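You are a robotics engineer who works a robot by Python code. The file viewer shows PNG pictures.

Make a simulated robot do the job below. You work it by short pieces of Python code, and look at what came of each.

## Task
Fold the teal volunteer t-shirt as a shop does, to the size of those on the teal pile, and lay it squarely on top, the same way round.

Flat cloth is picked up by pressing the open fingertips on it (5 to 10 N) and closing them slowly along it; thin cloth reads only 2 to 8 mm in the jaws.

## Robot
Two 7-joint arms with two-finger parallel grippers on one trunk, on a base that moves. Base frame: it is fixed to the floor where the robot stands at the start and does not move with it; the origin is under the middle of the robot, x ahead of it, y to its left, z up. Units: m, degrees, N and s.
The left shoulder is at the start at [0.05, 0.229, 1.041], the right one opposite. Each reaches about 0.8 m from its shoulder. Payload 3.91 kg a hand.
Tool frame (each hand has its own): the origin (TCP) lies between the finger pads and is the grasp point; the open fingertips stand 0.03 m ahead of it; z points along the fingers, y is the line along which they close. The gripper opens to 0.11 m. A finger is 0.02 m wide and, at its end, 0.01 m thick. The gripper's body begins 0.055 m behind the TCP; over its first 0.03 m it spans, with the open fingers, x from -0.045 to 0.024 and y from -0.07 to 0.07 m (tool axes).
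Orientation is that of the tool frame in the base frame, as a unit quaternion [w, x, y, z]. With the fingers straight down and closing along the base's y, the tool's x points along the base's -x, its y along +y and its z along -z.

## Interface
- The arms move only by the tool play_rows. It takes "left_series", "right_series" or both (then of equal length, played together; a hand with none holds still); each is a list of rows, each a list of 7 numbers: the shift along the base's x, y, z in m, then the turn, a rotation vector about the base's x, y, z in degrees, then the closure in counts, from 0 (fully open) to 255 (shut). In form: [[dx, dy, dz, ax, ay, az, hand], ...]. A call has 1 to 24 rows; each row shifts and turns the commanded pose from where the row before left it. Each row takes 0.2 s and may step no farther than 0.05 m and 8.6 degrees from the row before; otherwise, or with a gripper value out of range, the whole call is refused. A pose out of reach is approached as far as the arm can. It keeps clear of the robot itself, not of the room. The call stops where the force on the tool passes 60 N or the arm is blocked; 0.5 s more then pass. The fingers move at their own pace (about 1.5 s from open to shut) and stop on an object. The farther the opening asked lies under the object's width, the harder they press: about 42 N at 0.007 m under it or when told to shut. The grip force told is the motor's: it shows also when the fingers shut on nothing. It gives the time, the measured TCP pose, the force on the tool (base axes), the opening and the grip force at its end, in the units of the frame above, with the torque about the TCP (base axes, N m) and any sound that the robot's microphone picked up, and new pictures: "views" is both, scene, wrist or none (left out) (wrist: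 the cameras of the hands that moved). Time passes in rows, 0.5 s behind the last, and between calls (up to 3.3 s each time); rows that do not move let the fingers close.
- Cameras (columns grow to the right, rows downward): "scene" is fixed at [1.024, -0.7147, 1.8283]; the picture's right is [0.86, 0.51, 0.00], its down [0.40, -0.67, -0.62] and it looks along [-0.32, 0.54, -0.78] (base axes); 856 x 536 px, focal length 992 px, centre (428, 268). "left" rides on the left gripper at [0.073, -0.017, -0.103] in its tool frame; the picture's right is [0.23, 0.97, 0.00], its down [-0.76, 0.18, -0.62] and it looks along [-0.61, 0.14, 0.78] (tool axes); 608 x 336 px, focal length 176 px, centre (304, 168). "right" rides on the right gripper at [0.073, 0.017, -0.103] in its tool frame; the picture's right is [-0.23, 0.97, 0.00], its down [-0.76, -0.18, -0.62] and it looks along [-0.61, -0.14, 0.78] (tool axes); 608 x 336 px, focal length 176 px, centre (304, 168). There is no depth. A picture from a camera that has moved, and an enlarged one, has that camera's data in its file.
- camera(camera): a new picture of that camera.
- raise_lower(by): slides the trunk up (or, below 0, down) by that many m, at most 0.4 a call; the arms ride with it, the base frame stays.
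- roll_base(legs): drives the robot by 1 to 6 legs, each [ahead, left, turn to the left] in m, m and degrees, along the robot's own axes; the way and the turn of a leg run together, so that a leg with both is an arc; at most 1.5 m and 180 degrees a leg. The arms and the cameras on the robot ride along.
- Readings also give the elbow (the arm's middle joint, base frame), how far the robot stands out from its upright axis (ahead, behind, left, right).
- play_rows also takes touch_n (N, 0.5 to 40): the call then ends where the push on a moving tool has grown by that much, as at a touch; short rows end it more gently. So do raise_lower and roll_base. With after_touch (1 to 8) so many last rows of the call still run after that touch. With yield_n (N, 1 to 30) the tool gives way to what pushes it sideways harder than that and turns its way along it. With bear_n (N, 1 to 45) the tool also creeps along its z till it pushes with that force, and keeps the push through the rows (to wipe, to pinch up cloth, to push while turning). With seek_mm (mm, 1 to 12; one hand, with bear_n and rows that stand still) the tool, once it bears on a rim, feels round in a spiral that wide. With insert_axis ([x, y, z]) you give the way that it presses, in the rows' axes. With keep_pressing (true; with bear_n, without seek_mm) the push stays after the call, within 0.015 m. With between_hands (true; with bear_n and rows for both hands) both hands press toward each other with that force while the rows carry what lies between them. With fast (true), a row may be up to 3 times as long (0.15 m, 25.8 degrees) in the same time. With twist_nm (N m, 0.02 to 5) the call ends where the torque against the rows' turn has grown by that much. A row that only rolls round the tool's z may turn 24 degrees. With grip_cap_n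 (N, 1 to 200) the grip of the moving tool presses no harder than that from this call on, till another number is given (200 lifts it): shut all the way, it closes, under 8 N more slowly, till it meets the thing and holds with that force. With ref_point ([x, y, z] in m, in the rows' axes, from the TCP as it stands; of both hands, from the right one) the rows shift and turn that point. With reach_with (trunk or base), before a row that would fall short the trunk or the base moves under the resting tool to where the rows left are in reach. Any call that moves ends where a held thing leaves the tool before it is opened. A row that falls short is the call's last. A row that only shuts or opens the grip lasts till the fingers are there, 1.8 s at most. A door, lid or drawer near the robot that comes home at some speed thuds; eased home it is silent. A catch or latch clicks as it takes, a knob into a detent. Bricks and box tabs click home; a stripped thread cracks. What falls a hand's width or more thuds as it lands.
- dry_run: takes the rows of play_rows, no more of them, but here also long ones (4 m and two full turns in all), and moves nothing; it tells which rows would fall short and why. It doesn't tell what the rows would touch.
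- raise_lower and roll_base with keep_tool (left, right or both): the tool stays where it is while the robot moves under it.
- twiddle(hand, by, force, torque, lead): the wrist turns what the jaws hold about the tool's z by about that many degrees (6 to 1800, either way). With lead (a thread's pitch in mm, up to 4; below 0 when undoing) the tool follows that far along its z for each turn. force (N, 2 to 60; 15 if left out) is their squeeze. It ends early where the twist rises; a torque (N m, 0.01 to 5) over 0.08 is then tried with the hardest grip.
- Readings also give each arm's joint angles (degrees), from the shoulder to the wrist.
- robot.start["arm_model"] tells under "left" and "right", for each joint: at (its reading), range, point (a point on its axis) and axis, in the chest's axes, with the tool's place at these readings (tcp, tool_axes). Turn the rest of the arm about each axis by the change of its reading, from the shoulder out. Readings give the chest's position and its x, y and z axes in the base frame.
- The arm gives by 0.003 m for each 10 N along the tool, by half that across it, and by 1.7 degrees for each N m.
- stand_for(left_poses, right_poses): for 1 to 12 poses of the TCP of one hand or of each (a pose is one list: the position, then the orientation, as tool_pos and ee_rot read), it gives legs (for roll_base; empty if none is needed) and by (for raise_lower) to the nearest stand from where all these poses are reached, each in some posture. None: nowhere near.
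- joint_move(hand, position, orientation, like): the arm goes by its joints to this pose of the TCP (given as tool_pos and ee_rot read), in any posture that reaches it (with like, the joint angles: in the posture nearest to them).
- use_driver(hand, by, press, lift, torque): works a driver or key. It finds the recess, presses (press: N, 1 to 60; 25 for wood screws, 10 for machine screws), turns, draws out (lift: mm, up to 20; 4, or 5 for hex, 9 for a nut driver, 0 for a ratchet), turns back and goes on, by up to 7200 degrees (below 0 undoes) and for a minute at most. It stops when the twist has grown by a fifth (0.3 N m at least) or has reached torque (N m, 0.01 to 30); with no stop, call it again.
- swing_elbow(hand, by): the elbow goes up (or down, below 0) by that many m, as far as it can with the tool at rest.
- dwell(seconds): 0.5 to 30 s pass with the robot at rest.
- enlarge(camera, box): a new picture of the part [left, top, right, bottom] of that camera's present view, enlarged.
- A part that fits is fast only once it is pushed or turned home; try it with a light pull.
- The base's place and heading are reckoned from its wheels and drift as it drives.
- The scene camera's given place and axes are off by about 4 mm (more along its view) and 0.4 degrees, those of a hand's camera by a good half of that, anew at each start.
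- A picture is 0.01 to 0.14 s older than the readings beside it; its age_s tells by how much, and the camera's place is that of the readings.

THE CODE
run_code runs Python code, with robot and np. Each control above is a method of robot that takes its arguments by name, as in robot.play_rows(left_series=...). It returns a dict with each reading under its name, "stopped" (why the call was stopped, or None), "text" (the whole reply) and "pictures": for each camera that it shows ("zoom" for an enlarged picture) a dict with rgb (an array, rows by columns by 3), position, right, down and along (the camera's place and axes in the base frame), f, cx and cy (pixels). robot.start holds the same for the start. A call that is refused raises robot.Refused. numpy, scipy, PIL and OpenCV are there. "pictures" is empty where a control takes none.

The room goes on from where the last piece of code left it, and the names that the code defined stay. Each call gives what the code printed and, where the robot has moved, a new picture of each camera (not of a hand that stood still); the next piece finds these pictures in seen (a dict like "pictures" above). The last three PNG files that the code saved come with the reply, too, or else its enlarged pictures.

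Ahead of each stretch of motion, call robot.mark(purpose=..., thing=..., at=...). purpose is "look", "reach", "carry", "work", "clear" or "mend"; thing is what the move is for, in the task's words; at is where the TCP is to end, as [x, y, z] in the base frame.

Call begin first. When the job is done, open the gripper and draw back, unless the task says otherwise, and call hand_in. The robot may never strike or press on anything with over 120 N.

Request:
begin()

```text
The code runs in /workdir/runs/start0.
clock: 0.0
left_tool_pos: [0.4706, 0.1048, 1.0299]
left_ee_rot: [0.004, -0.001, 1.0, -0.002]
left_wrist_force: [0.0, 0.0, 0.0]
left_moment: [0.0, 0.0, 0.0]
left_finger_gap: 0.11
left_gripper_force: 0.0
left_joint angles: [116.9, 27.0, -95.4, 86.4, 113.2, -97.9, 60.0]
left_elbow: [0.3048, 0.352, 1.1681]
right_tool_pos: [0.3716, -0.192, 1.0117]
right_ee_rot: [-0.003, 0.003, 1.0, 0.0]
right_wrist_force: [0.0, 0.0, 0.0]
right_moment: [0.0, 0.0, 0.0]
right_finger_gap: 0.11
right_gripper_force: 0.0
right_joint angles: [121.4, 50.0, -95.8, 114.8, -63.7, 98.3, -113.9]
right_elbow: [0.2341, -0.4539, 1.1508]
trunk travel left (down, up): [-0.261, 0.242]
robot x, y, heading: [-0.0, 0.0012, -0.1]
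stands out: [0.52, 0.3, 0.42, 0.52]
chest position: [0.0, -0.0001, 1.0405]
chest axes: [[1.0, 0.0, 0.0], [0.0, 1.0, 0.0], [0.0, 0.0, 1.0]]
at 0 s; pictures: scene, right, left
```

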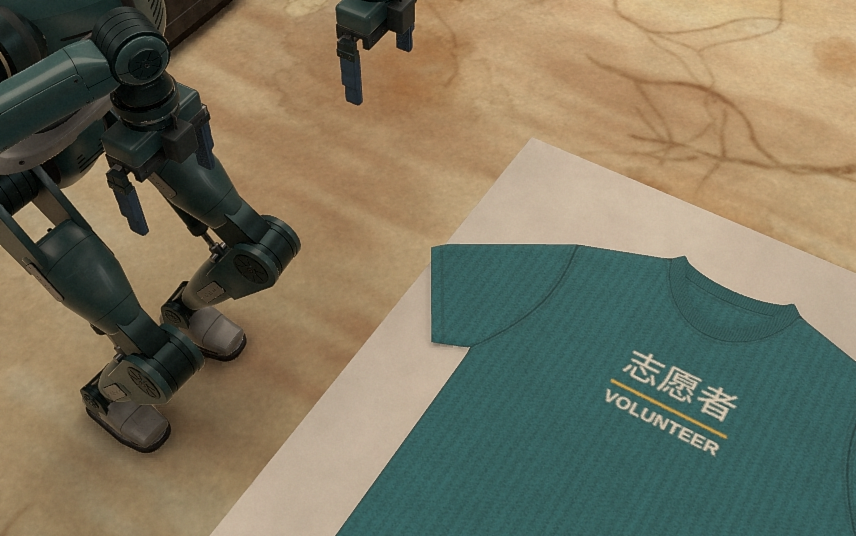

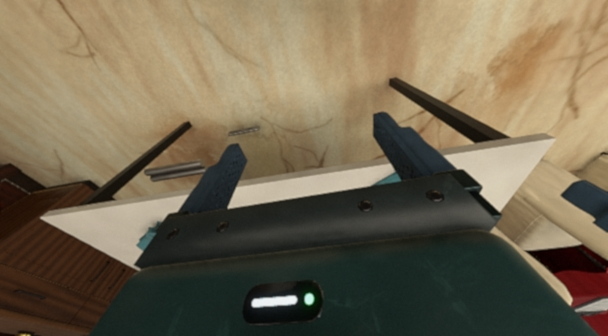

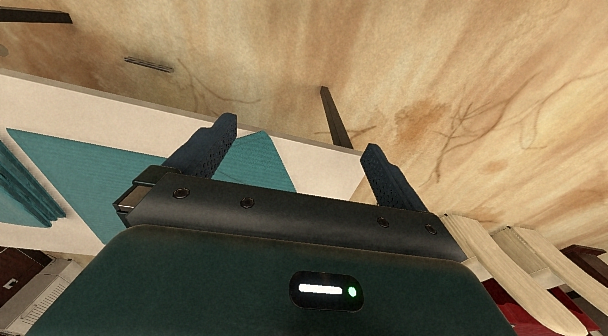

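```python
import json
for k,v in robot.start.items():
    if k not in('pictures',): print(k, ':', v)
for c,p in robot.start['pictures'].items():
    print(c,{k:(v if k!='rgb' else v.shape) for k,v in p.items()})
```

```text
stopped : None
text : clock: 0.0
left_tool_pos: [0.4706, 0.1048, 1.0299]
left_ee_rot: [0.004, -0.001, 1.0, -0.002]
left_wrist_force: [0.0, 0.0, 0.0]
left_moment: [0.0, 0.0, 0.0]
left_finger_gap: 0.11
left_gripper_force: 0.0
left_joint angles: [116.9, 27.0, -95.4, 86.4, 113.2, -97.9, 60.0]
left_elbow: [0.3048, 0.352, 1.1681]
right_tool_pos: [0.3716, -0.192, 1.0117]
right_ee_rot: [-0.003, 0.003, 1.0, 0.0]
right_wrist_force: [0.0, 0.0, 0.0]
right_moment: [0.0, 0.0, 0.0]
right_finger_gap: 0.11
right_gripper_force: 0.0
right_joint angles: [121.4, 50.0, -95.8, 114.8, -63.7, 98.3, -113.9]
right_elbow: [0.2341, -0.4539, 1.1508]
trunk travel left (down, up): [-0.261, 0.242]
robot x, y, heading: [-0.0, 0.0012, -0.1]
stands out: [0.52, 0.3, 0.42, 0.52]
chest position: [0.0, -0.0001, 1.0405]
chest axes: [[1.0, 0.0, 0.0], [0.0, 1.0, 0.0], [0.0, 0.0, 1.0]]
clock : 0.0
left_tool_pos : [0.4706, 0.1048, 1.0299]
left_ee_rot : [0.004, -0.001, 1.0, -0.002]
left_wrist_force : [0.0, 0.0, 0.0]
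left_moment : [0.0, 0.0, 0.0]
left_finger_gap : 0.11
left_gripper_force : 0.0
left_joint angles : [116.9, 27.0, -95.4, 86.4, 113.2, -97.9, 60.0]
left_elbow : [0.3048, 0.352, 1.1681]
right_tool_pos : [0.3716, -0.192, 1.0117]
right_ee_rot : [-0.003, 0.003, 1.0, 0.0]
right_wrist_force : [0.0, 0.0, 0.0]
right_moment : [0.0, 0.0, 0.0]
right_finger_gap : 0.11
right_gripper_force : 0.0
right_joint angles : [121.4, 50.0, -95.8, 114.8, -63.7, 98.3, -113.9]
right_elbow : [0.2341, -0.4539, 1.1508]
trunk travel left (down, up) : [-0.261, 0.242]
robot x, y, heading : [-0.0, 0.0012, -0.1]
stands out : [0.52, 0.3, 0.42, 0.52]
chest position : [0.0, -0.0001, 1.0405]
chest axes : [[1.0, 0.0, 0.0], [0.0, 1.0, 0.0], [0.0, 0.0, 1.0]]
arm_model : {'left': {'at': [116.95, 27.03, -95.41, 86.39, 113.18, -97.95, 60.03], 'range': [[-66.0, 170.0], [-23.0, 147.0], [-147.0, 147.0], [2.0, 144.0], [-164.0, 164.0], [-115.0, 115.0], [-172.0, 172.0]], 'point': [[0.05, 0.1646, 0.0], [0.05, 0.229, 0.0], [0.1239, 0.2713, 0.0375], [0.3051, 0.3521, 0.1276], [0.3679, 0.2801, 0.1495], [0.4689, 0.1054, 0.1793], [0.4694, 0.1052, 0.1243]], 'axis': [[0.0, -1.0, 0.0], [-0.4531, 0.0, 0.8914], [-0.7941, -0.4544, -0.4037], [0.413, 0.0839, -0.9069], [-0.4951, 0.8565, -0.1462], [-0.8653, -0.5012, -0.0064], [-0.0096, 0.0037, 0.9999]], 'slides': [False, False, False, False, False, False, False], 'tcp': [0.4707, 0.1047, -0.0107], 'tool_axes': [[-1.0, -0.002, -0.0096], [-0.002, 1.0, -0.0037], [0.0096, -0.0037, -0.9999]]}, 'right': {'at': [121.4, 50.04, -95.81, 114.83, -63.72, 98.32, -113.92], 'range': [[-66.0, 170.0], [-23.0, 147.0], [-147.0, 147.0], [2.0, 144.0], [-164.0, 164.0], [-115.0, 115.0], [-172.0, 172.0]], 'point': [[0.05, -0.1646, 0.0], [0.05, -0.229, 0.0], [0.101, -0.3003, 0.0311], [0.234, -0.4538, 0.11], [0.2891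, -0.3758, 0.1323], [0.3724, -0.1919, 0.1612], [0.3721, -0.1919, 0.1062]], 'axis': [[0.0, -1.0, 0.0], [0.5211, 0.0, -0.8535], [0.5482, -0.7665, 0.3346], [-0.4522, 0.065, 0.8895], [0.4084, 0.9017, 0.1418], [-0.9112, 0.412, 0.0045], [-0.0053, -0.0008, -1.0]], 'slides': [False, False, False, False, False, False, False], 'tcp': [0.3714, -0.192, -0.0288], 'tool_axes': [[-1.0, 0.007, 0.0053], [0.007, 1.0, -0.0009], [-0.0053, -0.0008, -1.0]]}}
scene {'position': array([ 1.024 , -0.7147,  1.8283]), 'right': array([0.8622, 0.5066, 0.    ]), 'down': array([ 0.3955, -0.6731, -0.6249]), 'along': array([-0.3166,  0.5388, -0.7807]), 'f': 992.4, 'cx': 428.0, 'cy': 268.0, 'age_s': 0.026, 'rgb': (536, 856, 3)}
right {'position': array([ 0.2989, -0.1752,  1.1153]), 'right': array([ 0.2335,  0.9723, -0.0026]), 'down': array([ 0.7637, -0.1817,  0.6194]), 'along': array([ 0.6019, -0.1467, -0.785 ]), 'f': 175.6, 'cx': 304.0, 'cy': 168.0, 'age_s': 0.05, 'rgb': (336, 608, 3)}
left {'position': array([0.3969, 0.0877, 1.1327]), 'right': array([-0.2294,  0.9733, -0.0063]), 'down': array([0.7553, 0.1821, 0.6297]), 'along': array([ 0.614 ,  0.1398, -0.7768]), 'f': 175.6, 'cx': 304.0, 'cy': 168.0, 'age_s': 0.035, 'rgb': (336, 608, 3)}
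at 0 s; pictures: none, as the robot has not moved
```

```python
from PIL import Image, ImageDraw
from scipy.spatial.transform import Rotation as Rot
import cv2
def ray(p,u,v):
    d=p['along']+p['right']*(u-p['cx'])/p['f']+p['down']*(v-p['cy'])/p['f']
    return np.array(p['position']),d/np.linalg.norm(d)
def onz(p,u,v,z):
    o,d=ray(p,u,v); return o+d*(z-o[2])/d[2]
def proj(p,P):
    d=np.array(P)-p['position']; z=d@p['along']
    return np.array([p['cx']+p['f']*(d@p['right'])/z,p['cy']+p['f']*(d@p['down'])/z])
def tri(obs):
    A=np.zeros((3,3));b=np.zeros(3)
    for p,u,v in obs:
        o,d=ray(p,u,v);M=np.eye(3)-np.outer(d,d);A+=M;b+=M@o
    X=np.linalg.solve(A,b)
    return X,[np.round(proj(p,X)-[u,v],1) for p,u,v in obs]
def save(p,name,s=2,box=None):
    im=Image.fromarray(p['rgb'] if isinstance(p,dict) else p)
    if box: im=im.crop(box)
    im.resize((int(im.width*s),int(im.height*s)),Image.LANCZOS).save(name)
P0=robot.start['pictures']
save(P0['left'],'l.png',2.5);save(P0['right'],'r.png',2.5)
print(tri([(P0['scene'],532,138),(P0['right'],555,138)]))
print(tri([(P0['scene'],431,247),(P0['left'],264,131)]))
```

```text
(array([0.60514763, 0.30970127, 0.7752072 ]), [array([-0. ,  0.2]), array([0.2, 0. ])])
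(array([0.58796789, 0.04011844, 0.78696708]), [array([ 1.7, -0.8]), array([-0.7, -1. ])])
at 0 s; pictures: l.png, r.png
```

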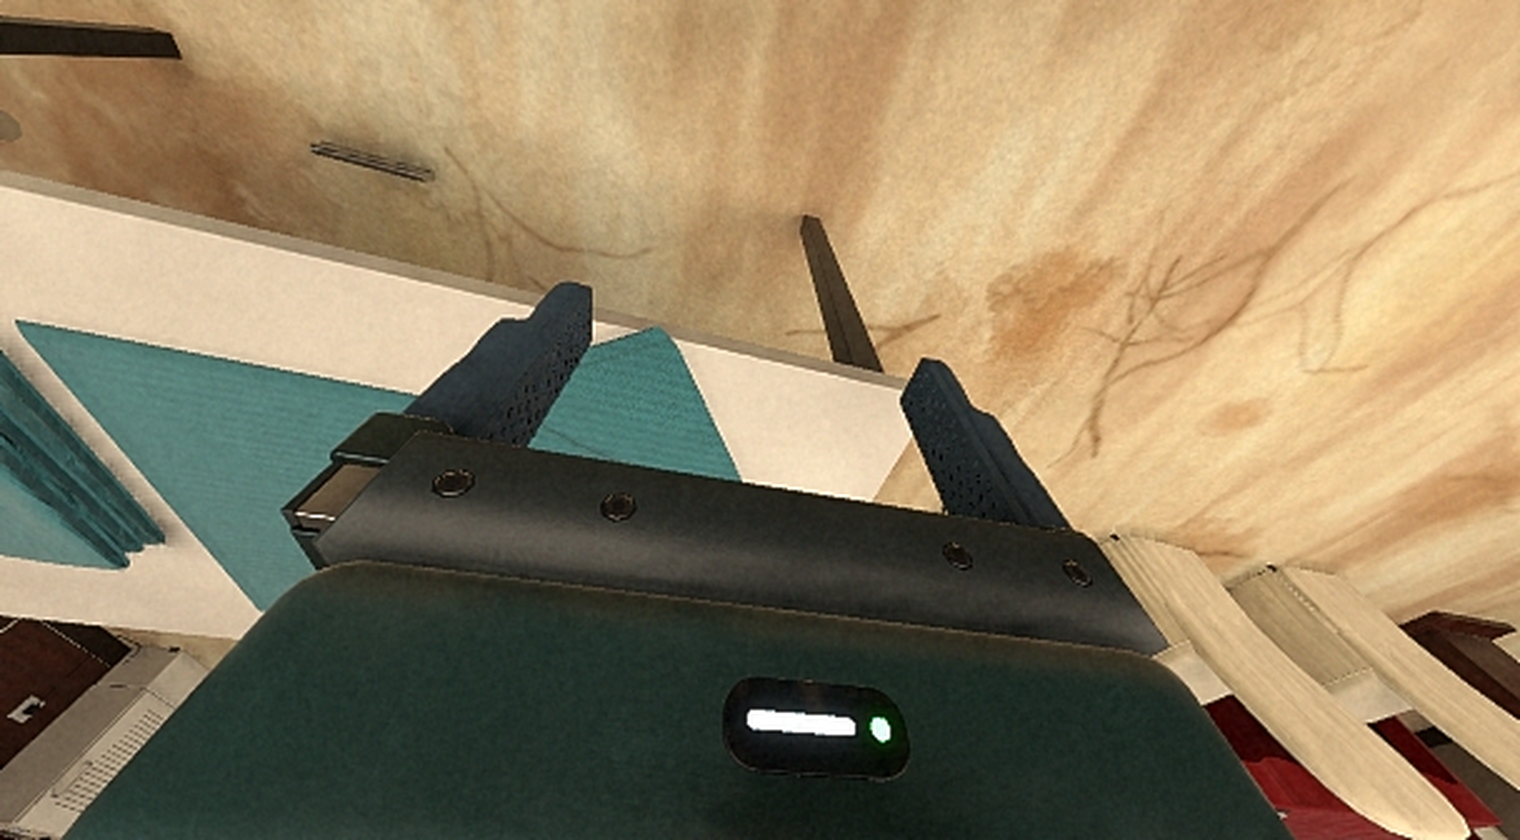

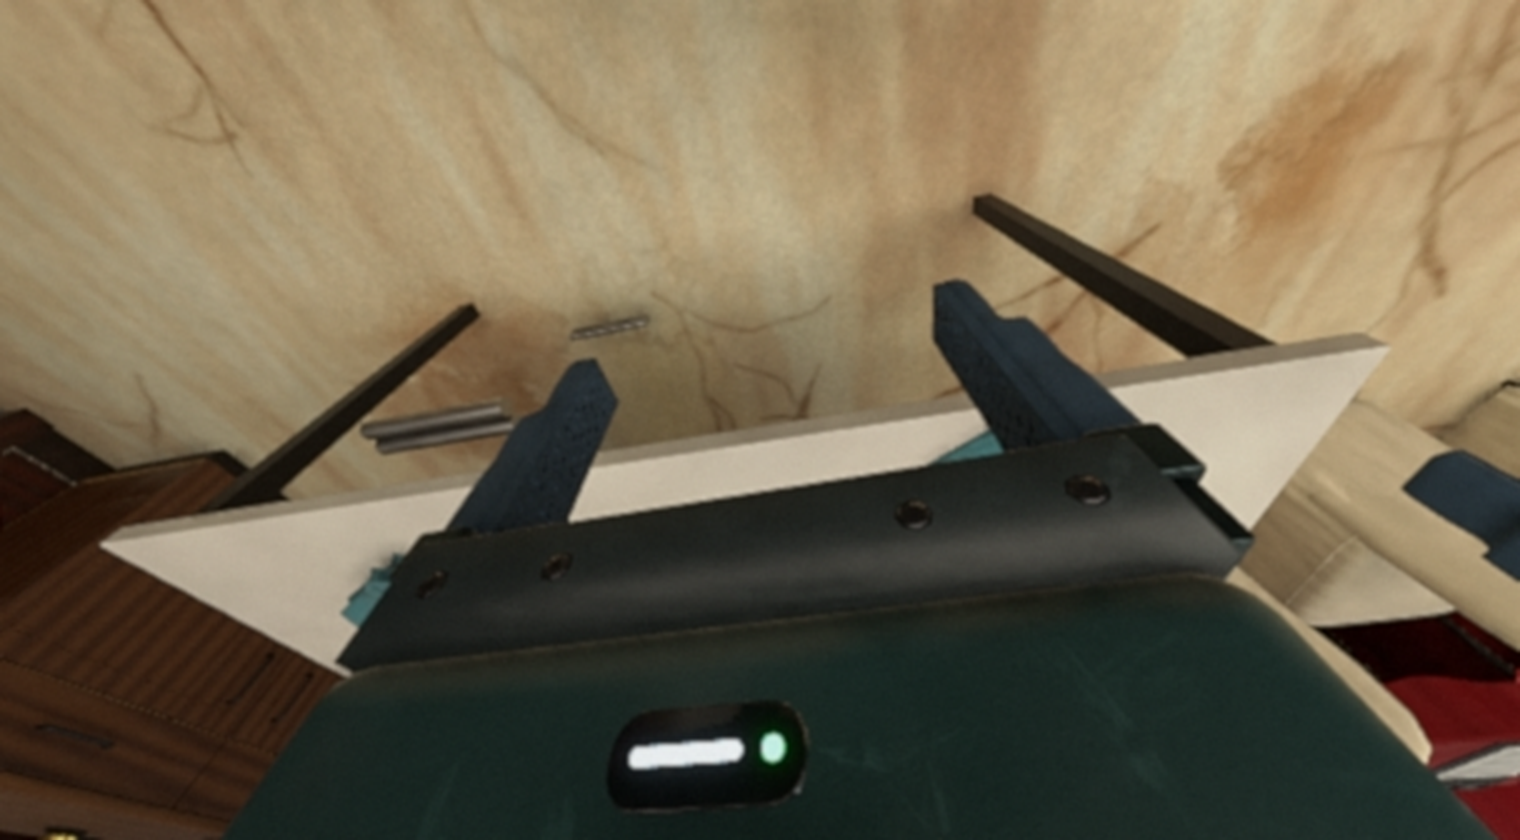

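```python
def ortho(p,z,xr=(0.4,1.7),yr=(-1.4,0.5),s=700,grid=0.1):
    # picture: up=+x, left=+y
    W=int((yr[1]-yr[0])*s);H=int((xr[1]-xr[0])*s)
    Y=yr[1]-(np.arange(W)+.5)/s;X=xr[1]-(np.arange(H)+.5)/s
    YY,XX=np.meshgrid(Y,X)
    D=np.stack([XX,YY,np.full_like(XX,z)],-1)-p['position']
    zz=D@p['along'];u=p['cx']+p['f']*(D@p['right'])/zz;v=p['cy']+p['f']*(D@p['down'])/zz
    u[zz<=0]=-10
    im=cv2.remap(p['rgb'],(u-.5).astype('f4'),(v-.5).astype('f4'),cv2.INTER_CUBIC)
    im=Image.fromarray(im)
    if grid:
        d=ImageDraw.Draw(im,'RGBA')
        for x in np.arange(np.ceil(xr[0]/grid)*grid,xr[1],grid):
            r=(xr[1]-x)*s;d.line([(0,r),(W,r)],fill=(255,255,0,70));d.text((2,r),'%.2f'%x,fill=(255,0,0,255))
        for y in np.arange(np.ceil(yr[0]/grid)*grid,yr[1],grid):
            c=(yr[1]-y)*s;d.line([(c,0),(c,H)],fill=(255,255,0,70));d.text((c+2,2),'%.2f'%y,fill=(255,0,0,255))
    return im
for c in P0: ortho(P0[c],0.78).save('o_%s.png'%c)
```

```text
at 0 s; pictures: o_scene.png, o_right.png, o_left.png
```

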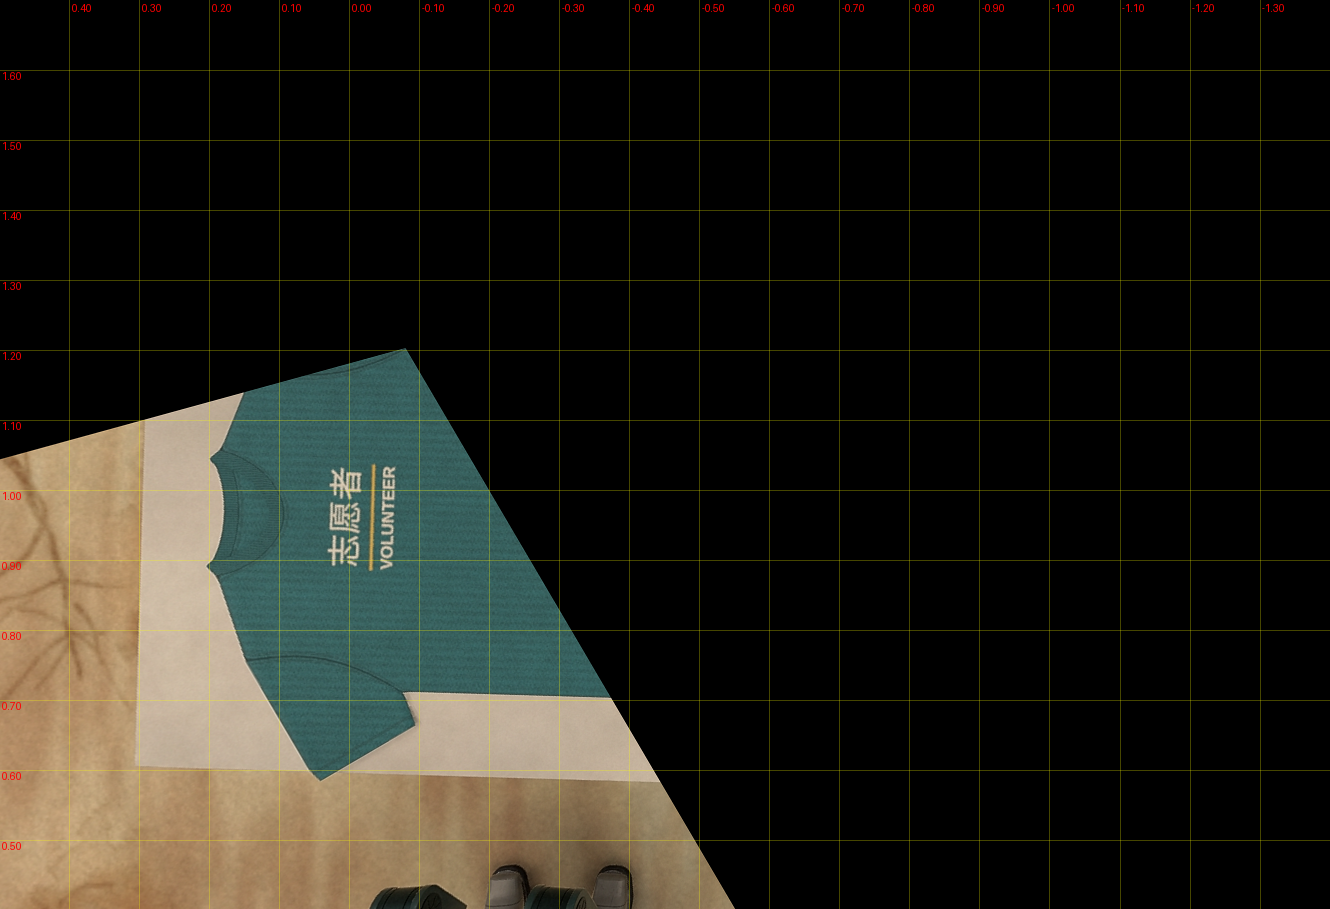

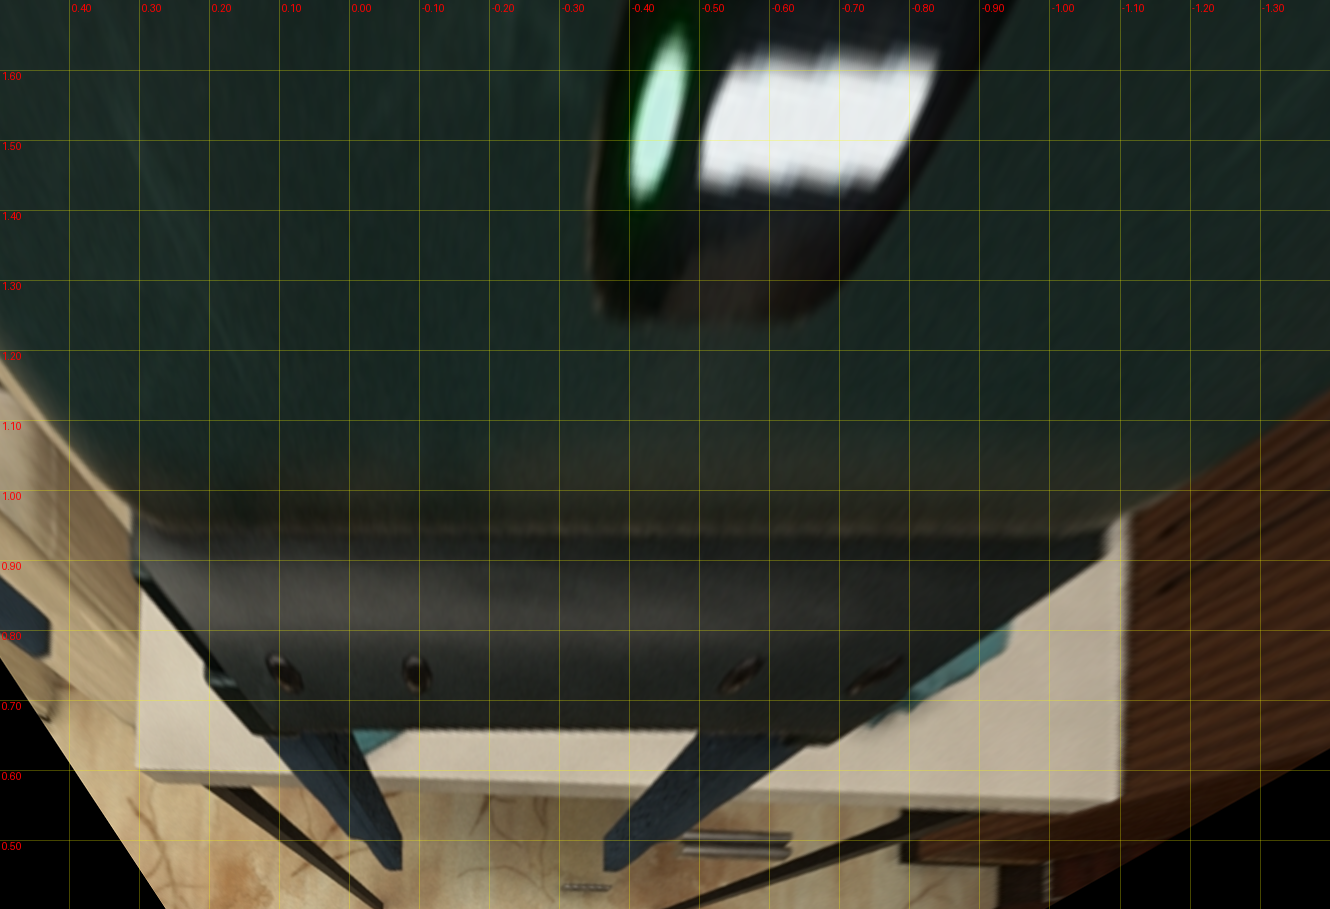

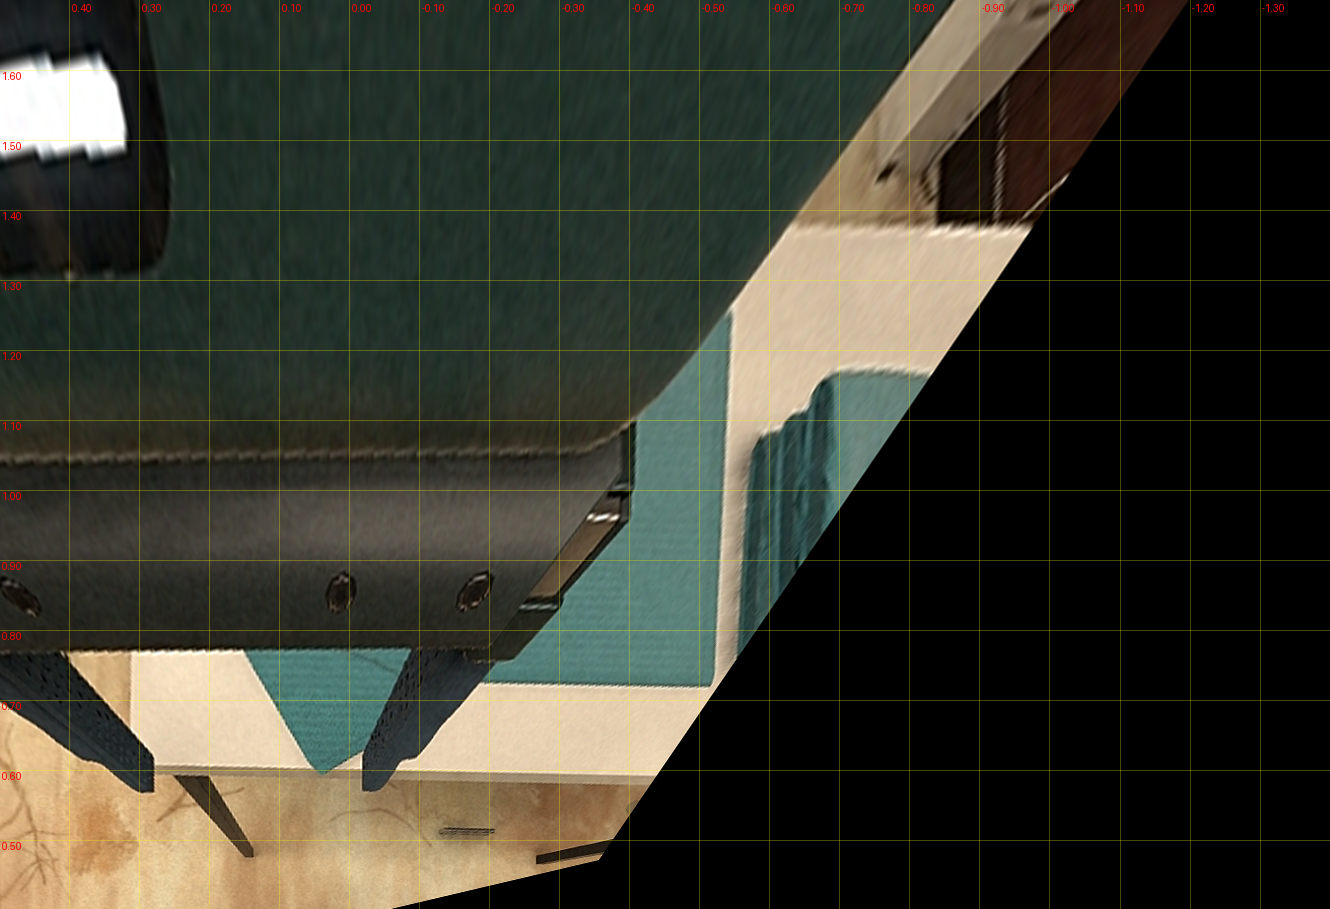

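```python
a=robot.enlarge(camera='scene',box=[600,220,856,470])
b=robot.enlarge(camera='left',box=[0,110,140,260])
c=robot.enlarge(camera='right',box=[110,190,200,270])
print(tri([(P0['left'],148,65),(P0['right'],245,131)]))
print(onz(P0['right'],175,171,0),onz(P0['right'],393,82,0),onz(P0['right'],189,124,0),onz(P0['left'],324,88,0))
for uv in [(160,450),(243,350),(200,385),(298,250)]:
    print(uv,[np.round(onz(P0['scene'],*uv,z),2) for z in (0,0.4)])
```

```text
(array([ 0.73160429, -0.68176371,  0.06528108]), [array([ 0.9, -3. ]), array([0.1, 2.5])])
[ 0.93907202 -1.42270507  0.        ] [0.65326799 0.27011599 0.        ] [ 0.60505374 -1.05214353  0.        ] [0.65631527 0.26615393 0.        ]
(160, 450) [array([ 0.05, -0.15,  0.  ]), array([ 0.26, -0.27,  0.4 ])]
(243, 350) [array([0.05, 0.14, 0.  ]), array([ 0.26, -0.05,  0.4 ])]
(200, 385) [array([ 0.02,  0.02, -0.  ]), array([ 0.24, -0.14,  0.4 ])]
(298, 250) [array([-0.01,  0.44,  0.  ]), array([0.21, 0.19, 0.4 ])]
at 0 s; pictures: 002_zoom.png, 003_zoom.png, 004_zoom.png
```

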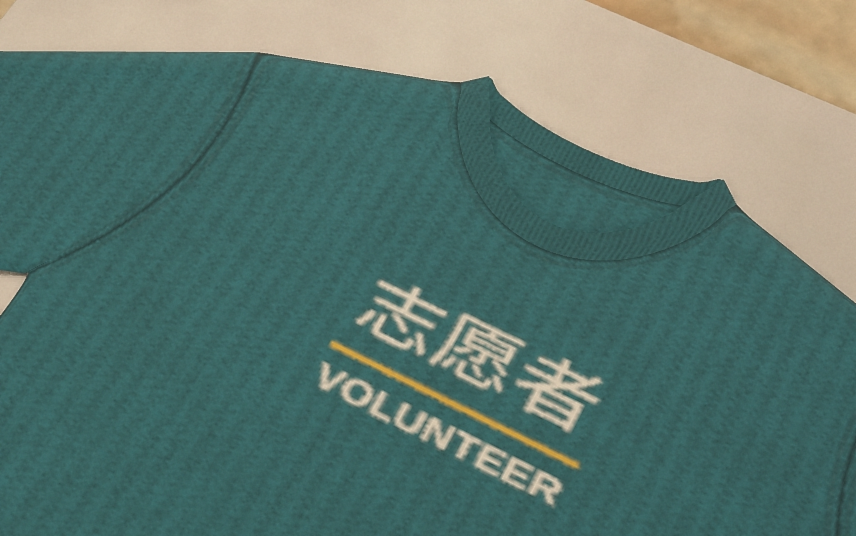

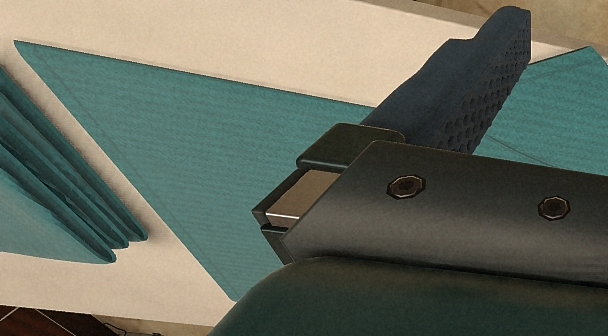

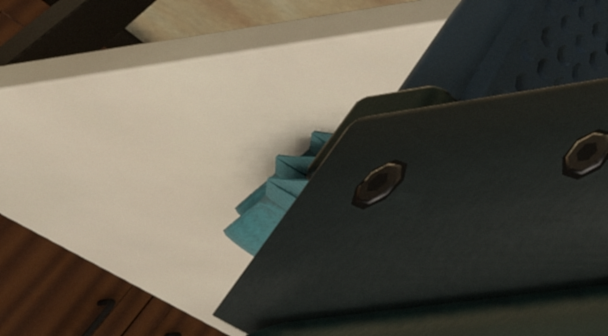

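```python
a=robot.enlarge(camera='scene',box=[0,0,420,470])
def Q(R):
    q=Rot.from_matrix(R).as_quat(); return [q[3],q[0],q[1],q[2]]
def Rq(q): return Rot.from_quat([q[1],q[2],q[3],q[0]]).as_matrix()
R0=np.array([[-1,0,0],[0,1,0],[0,0,-1.]])
def Rz(a): return Rot.from_euler('z',a,degrees=True).as_matrix()
def Ry(a): return Rot.from_euler('y',a,degrees=True).as_matrix()
def Rx(a): return Rot.from_euler('x',a,degrees=True).as_matrix()
for xx in (0.84,0.95,1.05,1.1,1.2):
    r=robot.stand_for(left_poses=[[xx,0.16,0.81]+Q(Rz(-90)@R0)],right_poses=[[xx,-0.5,0.81]+Q(Rz(90)@R0)])
    print(xx,r['text'])
```

```text
0.84 legs: [[0.375, -0.075, 0.0]]
by: 0.0
0.95 legs: [[0.45, -0.15, 0.0]]
by: 0.0
1.05 legs: [[0.45, -0.15, 0.0]]
by: 0.0
1.1 legs: None
by: None
1.2 legs: None
by: None
at 0 s; pictures: scene, 005_zoom.png
```

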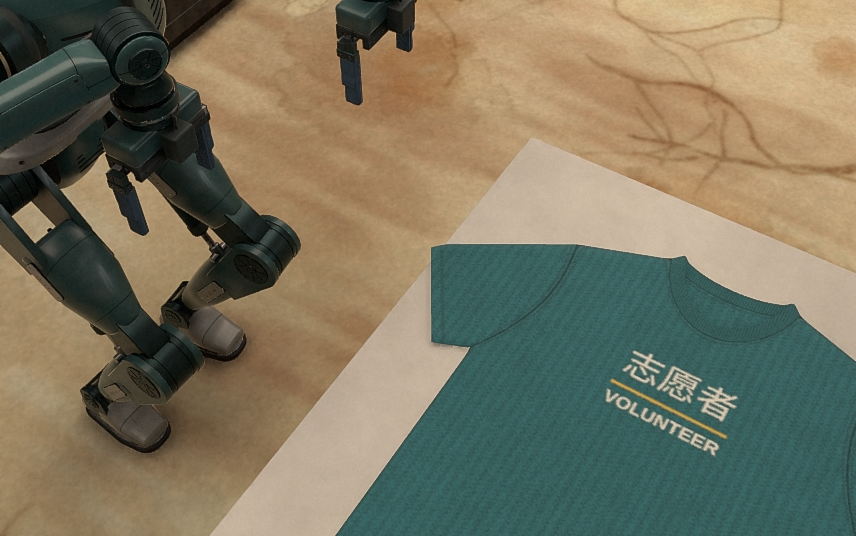

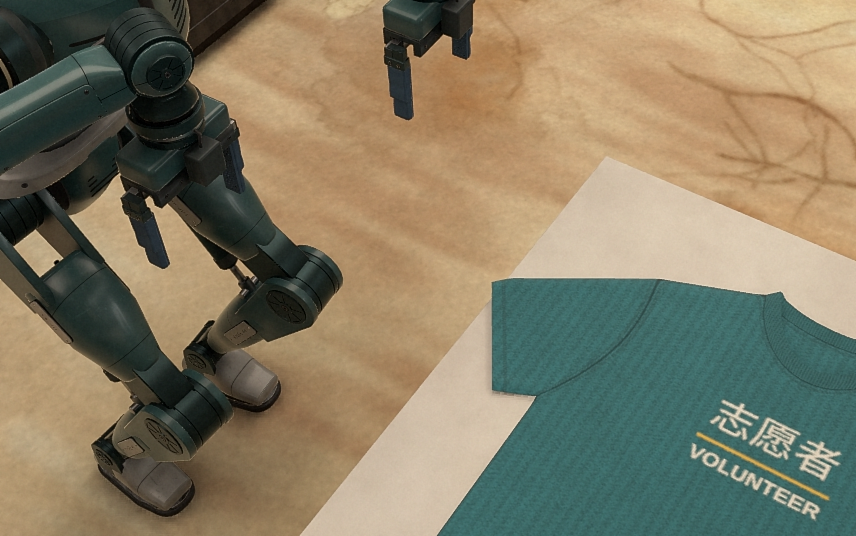

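```python
robot.mark(purpose='reach',thing='teal volunteer t-shirt',at=[0.84,-0.5,0.81])
r=robot.raise_lower(by=0.12); print(r['text'])
r=robot.roll_base(legs=[[0.39,-0.17,0]]); print(r['text'])
P1={c:robot.camera(camera=c)['pictures'][c] for c in ('scene','left','right')}
ortho(P1['left'],0.778).save('o_l.png');ortho(P1['right'],0.778).save('o_r.png')
```

```text
clock: 2.1
left_tool_pos: [0.4714, 0.1048, 1.1493]
left_ee_rot: [0.004, -0.001, 1.0, -0.002]
left_wrist_force: [-0.1, -0.2, -0.1]
left_moment: [0.03, -0.02, 0.0]
left_finger_gap: 0.11
left_gripper_force: 0.0
left_joint angles: [117.1, 27.0, -95.4, 86.2, 113.3, -98.0, 60.0]
left_elbow: [0.3049, 0.3521, 1.2869]
right_tool_pos: [0.3717, -0.1921, 1.1313]
right_ee_rot: [-0.003, 0.003, 1.0, 0.0]
right_wrist_force: [-0.1, 0.1, 0.0]
right_moment: [-0.02, -0.02, -0.01]
right_finger_gap: 0.11
right_gripper_force: 0.1
right_joint angles: [121.6, 50.0, -95.9, 114.7, -63.5, 98.4, -114.0]
right_elbow: [0.234, -0.454, 1.2699]
trunk travel left (down, up): [-0.381, 0.122]
robot x, y, heading: [-0.0, 0.0012, -0.1]
stands out: [0.52, 0.3, 0.42, 0.52]
chest position: [0.0002, 0.0, 1.1591]
chest axes: [[1.0, 0.0, -0.0002], [0.0, 1.0, 0.0], [0.0002, 0.0, 1.0]]
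clock: 5.0
left_tool_pos: [0.8745, -0.0713, 1.1497]
left_ee_rot: [0.004, 0.0, 1.0, -0.002]
left_wrist_force: [-0.1, -0.1, 0.2]
left_moment: [0.02, -0.01, 0.0]
left_finger_gap: 0.11
left_gripper_force: 0.1
left_joint angles: [117.1, 27.0, -95.4, 86.3, 113.3, -98.0, 60.0]
left_elbow: [0.709, 0.1762, 1.2869]
right_tool_pos: [0.7743, -0.3678, 1.1315]
right_ee_rot: [-0.003, 0.004, 1.0, 0.0]
right_wrist_force: [0.0, -0.1, 0.0]
right_moment: [0.01, 0.01, 0.0]
right_finger_gap: 0.11
right_gripper_force: 0.1
right_joint angles: [121.6, 50.0, -95.9, 114.7, -63.5, 98.4, -114.0]
right_elbow: [0.6361, -0.6291, 1.27]
trunk travel left (down, up): [-0.379, 0.124]
robot x, y, heading: [0.4058, -0.1751, 0.1]
stands out: [0.52, 0.3, 0.41, 0.52]
chest position: [0.4035, -0.1752, 1.1591]
chest axes: [[1.0, -0.0015, -0.0003], [0.0015, 1.0, 0.0001], [0.0003, -0.0001, 1.0]]
at 5 s; pictures: scene, right, left, o_l.png, o_r.png
```

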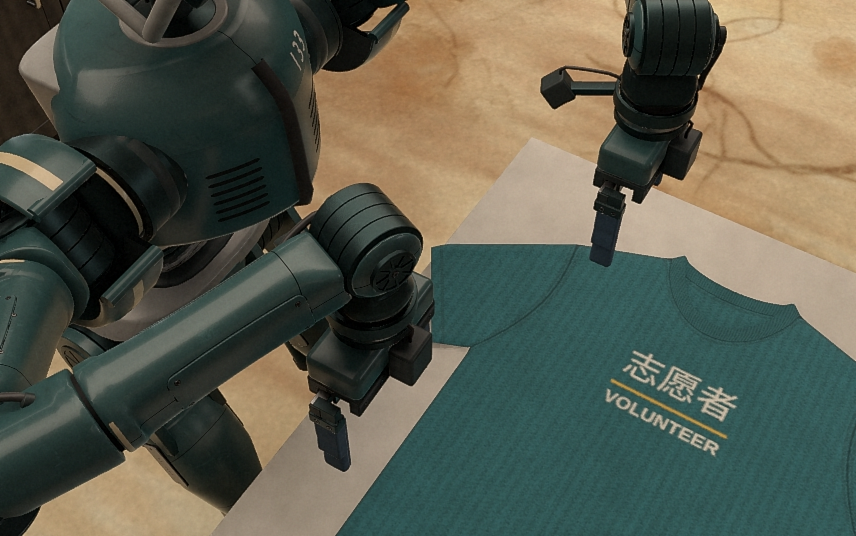

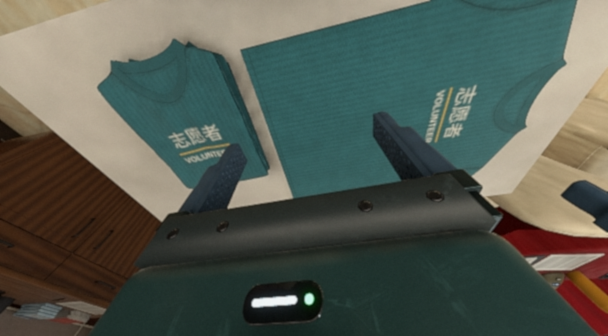

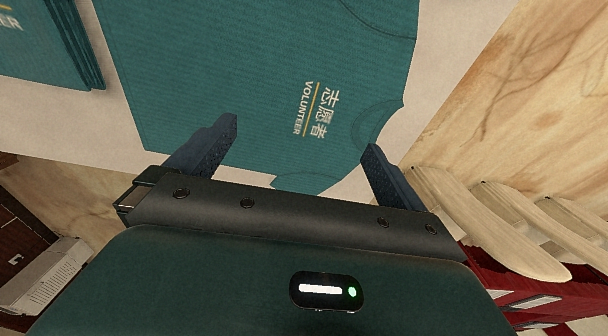

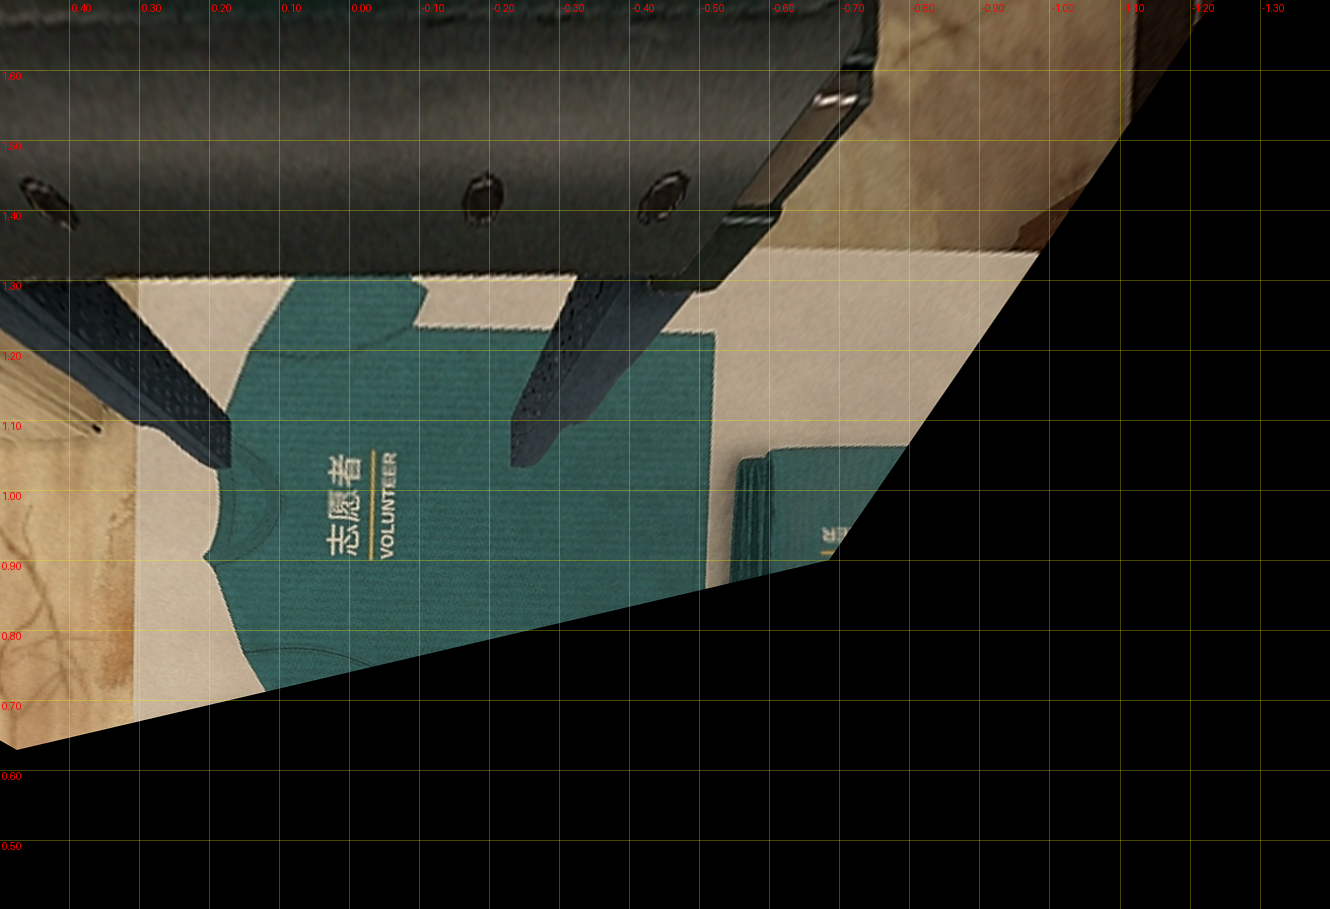

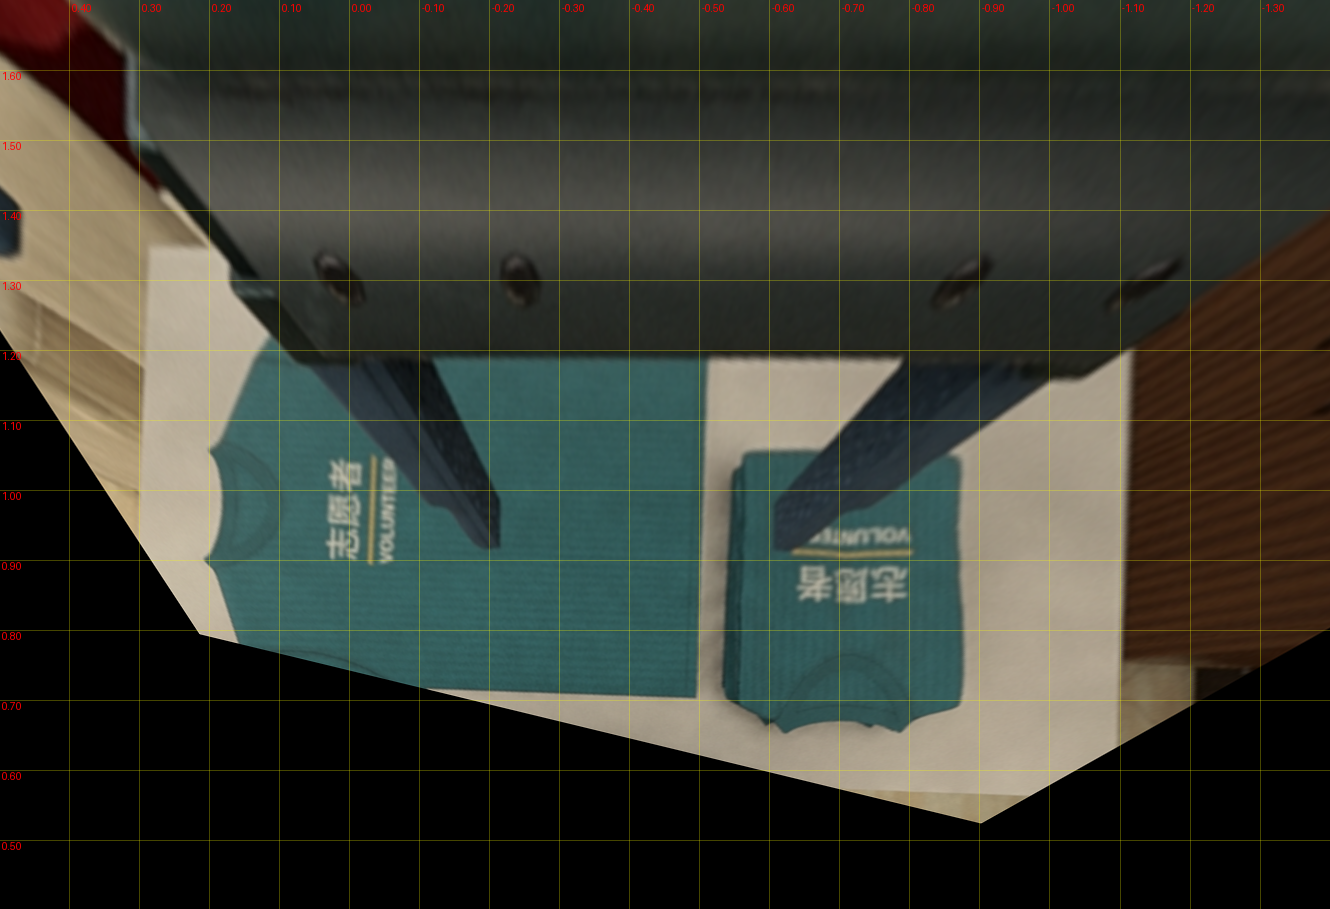

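```python
zr=robot.enlarge(camera='right',box=[40,25,340,200])['pictures']['zoom']
zl=robot.enlarge(camera='left',box=[0,0,170,160])['pictures']['zoom']
print({k:(v if k!='rgb' else v.shape) for k,v in zr.items()})
print({k:(v if k!='rgb' else v.shape) for k,v in zl.items()})
ortho(zr,0.822,(0.6,1.1),(-0.95,-0.4),1800,0.05).save('a.png')
ortho(zl,0.822,(0.8,1.15),(-0.85,-0.4),1800,0.05).save('b.png')
save(zr,'c.png',2)
```

```text
{'position': array([ 0.702 , -0.3508,  1.2352]), 'right': array([ 0.2352,  0.972 , -0.0025]), 'down': array([ 0.7636, -0.1832,  0.6192]), 'along': array([ 0.6014, -0.1475, -0.7852]), 'f': 337.2, 'cx': 522.9, 'cy': 274.6, 'age_s': 0.037, 'rgb': (336, 608, 3)}
{'position': array([ 0.8006, -0.0881,  1.2526]), 'right': array([-0.228 ,  0.9736, -0.0061]), 'down': array([0.7554, 0.1809, 0.6297]), 'along': array([ 0.6143,  0.1391, -0.7768]), 'f': 368.9, 'cx': 638.4, 'cy': 352.8, 'age_s': 0.022, 'rgb': (336, 608, 3)}
at 5 s; pictures: a.png, b.png, c.png
```

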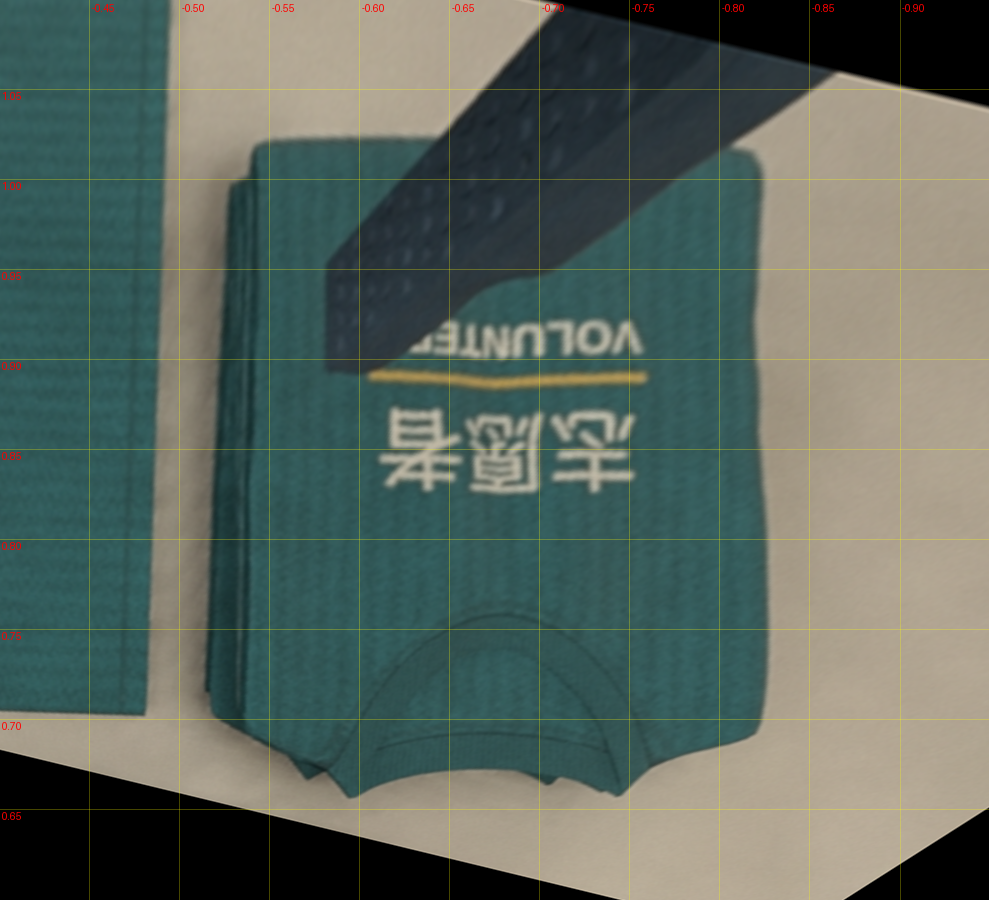

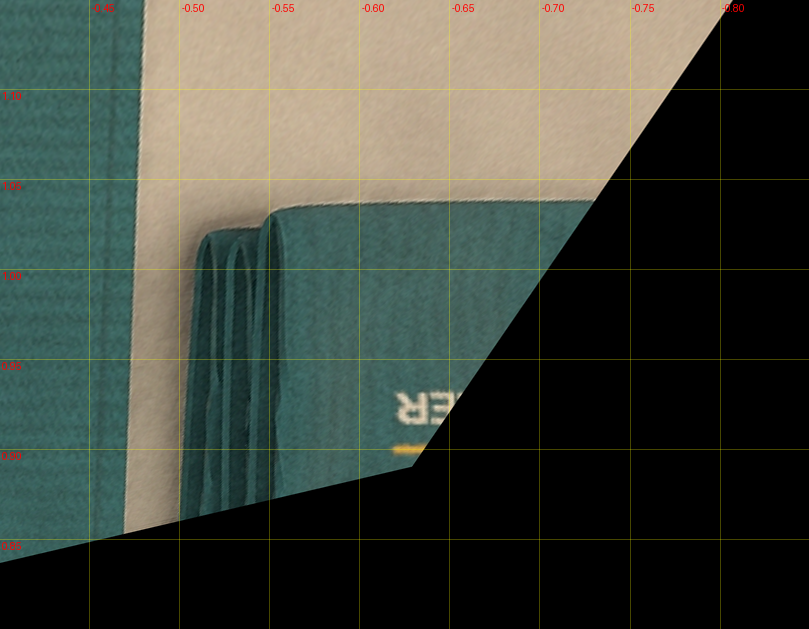

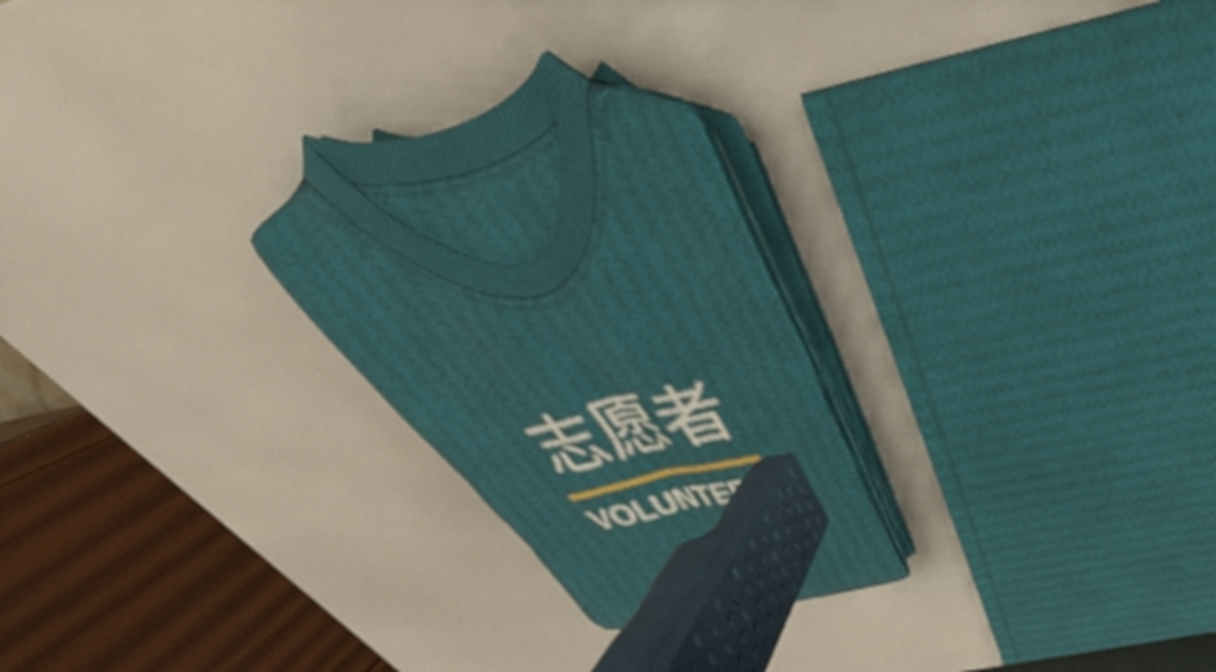

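```python
ST={}
def upd(r):
    for h in('left','right'):
        ST[h]=dict(p=np.array(r[h+'_tool_pos']),R=Rq(r[h+'_ee_rot']),gap=r[h+'_finger_gap'])
    ST['r']=r
upd(r)
CL={'left':0,'right':0}
def brief(r):
    print('t',r['clock'],'stopped',r['stopped'])
    for h in('left','right'):
        R=Rq(r[h+'_ee_rot'])
        print(h,r[h+'_tool_pos'],'z',np.round(R[:,2],2),'x',np.round(R[:,0],2),'F',r[h+'_wrist_force'],'gap',r[h+'_finger_gap'],'grip',r[h+'_gripper_force'],'q',r[h+'_joint angles'],'elb',r[h+'_elbow'])
    known=('clock','left_','right_','trunk travel','stands out','chest axes')
    for l in r['text'].split('\n'):
        if not l.startswith(known): print('  ',l)
def rows_from(h,poses):
    p,R=ST[h]['p'],ST[h]['R'];out=[]
    for P,RR,c in poses:
        out.append([float(x) for x in list(np.array(P)-p)+list(Rot.from_matrix(RR@R.T).as_rotvec(degrees=True))]+[int(round(c))])
        p,R=np.array(P),RR
    return out
def cnt(g): return 255*(1-g/0.11)
RL=Rz(-91.5)@R0; RR_=Rz(88.5)@R0
def tcp(tip,R): return np.array(tip)-0.03*R[:,2]
ZT=0.778
def pl(x,h,t,y,Rb): 
    R=Ry(t)@Rb; return (tcp([x,y,ZT+h],R),R,0)
seq=[(0.835,0.1,0),(0.835,0,0),(0.95,0.25,0),(0.8,0.13,-15),(0.67,0.01,-30),(0.65,0.08,-30),(0.92,0.08,0),(0.92,0,0),(0.68,0.25,0),(0.89,0.01,30)]
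d=robot.dry_run(left_series=rows_from('left',[pl(x,h,t,0.15,RL) for x,h,t in seq]),right_series=rows_from('right',[pl(x-0.017,h,t,-0.472,RR_) for x,h,t in seq]))
print(d['text'])
zs=robot.enlarge(camera='scene',box=[420,200,856,473])['pictures']['zoom']
zl2=robot.enlarge(camera='left',box=[240,0,440,200])['pictures']['zoom']
zr2=robot.enlarge(camera='right',box=[390,0,608,170])['pictures']['zoom']
for n,p in (('a',zs),('b',zl2),('c',zr2)): ortho(p,ZT,(0.7,1.15),(-0.15,0.3),1800,0.05).save(n+'.png')
```

```text
left hand would fall short: row 6, 7 (row 6: joint 4 at its end (1 is at the shoulder); short by 0.069 m and 0.0 degrees; another posture of the arm reaches the last pose; with reach_with the robot looks for a place from which the rows are in reach)
right hand would fall short: row 1, 2, 3, 4, 5, 6, 7, 8, 9, 10 (row 1: joint 7 at its end (1 is at the shoulder); short by 0.11 m and 39.0 degrees; another posture of the arm reaches the last pose; with reach_with the robot looks for a place from which the rows are in reach)
at 5 s; pictures: scene, a.png, b.png, c.png
```

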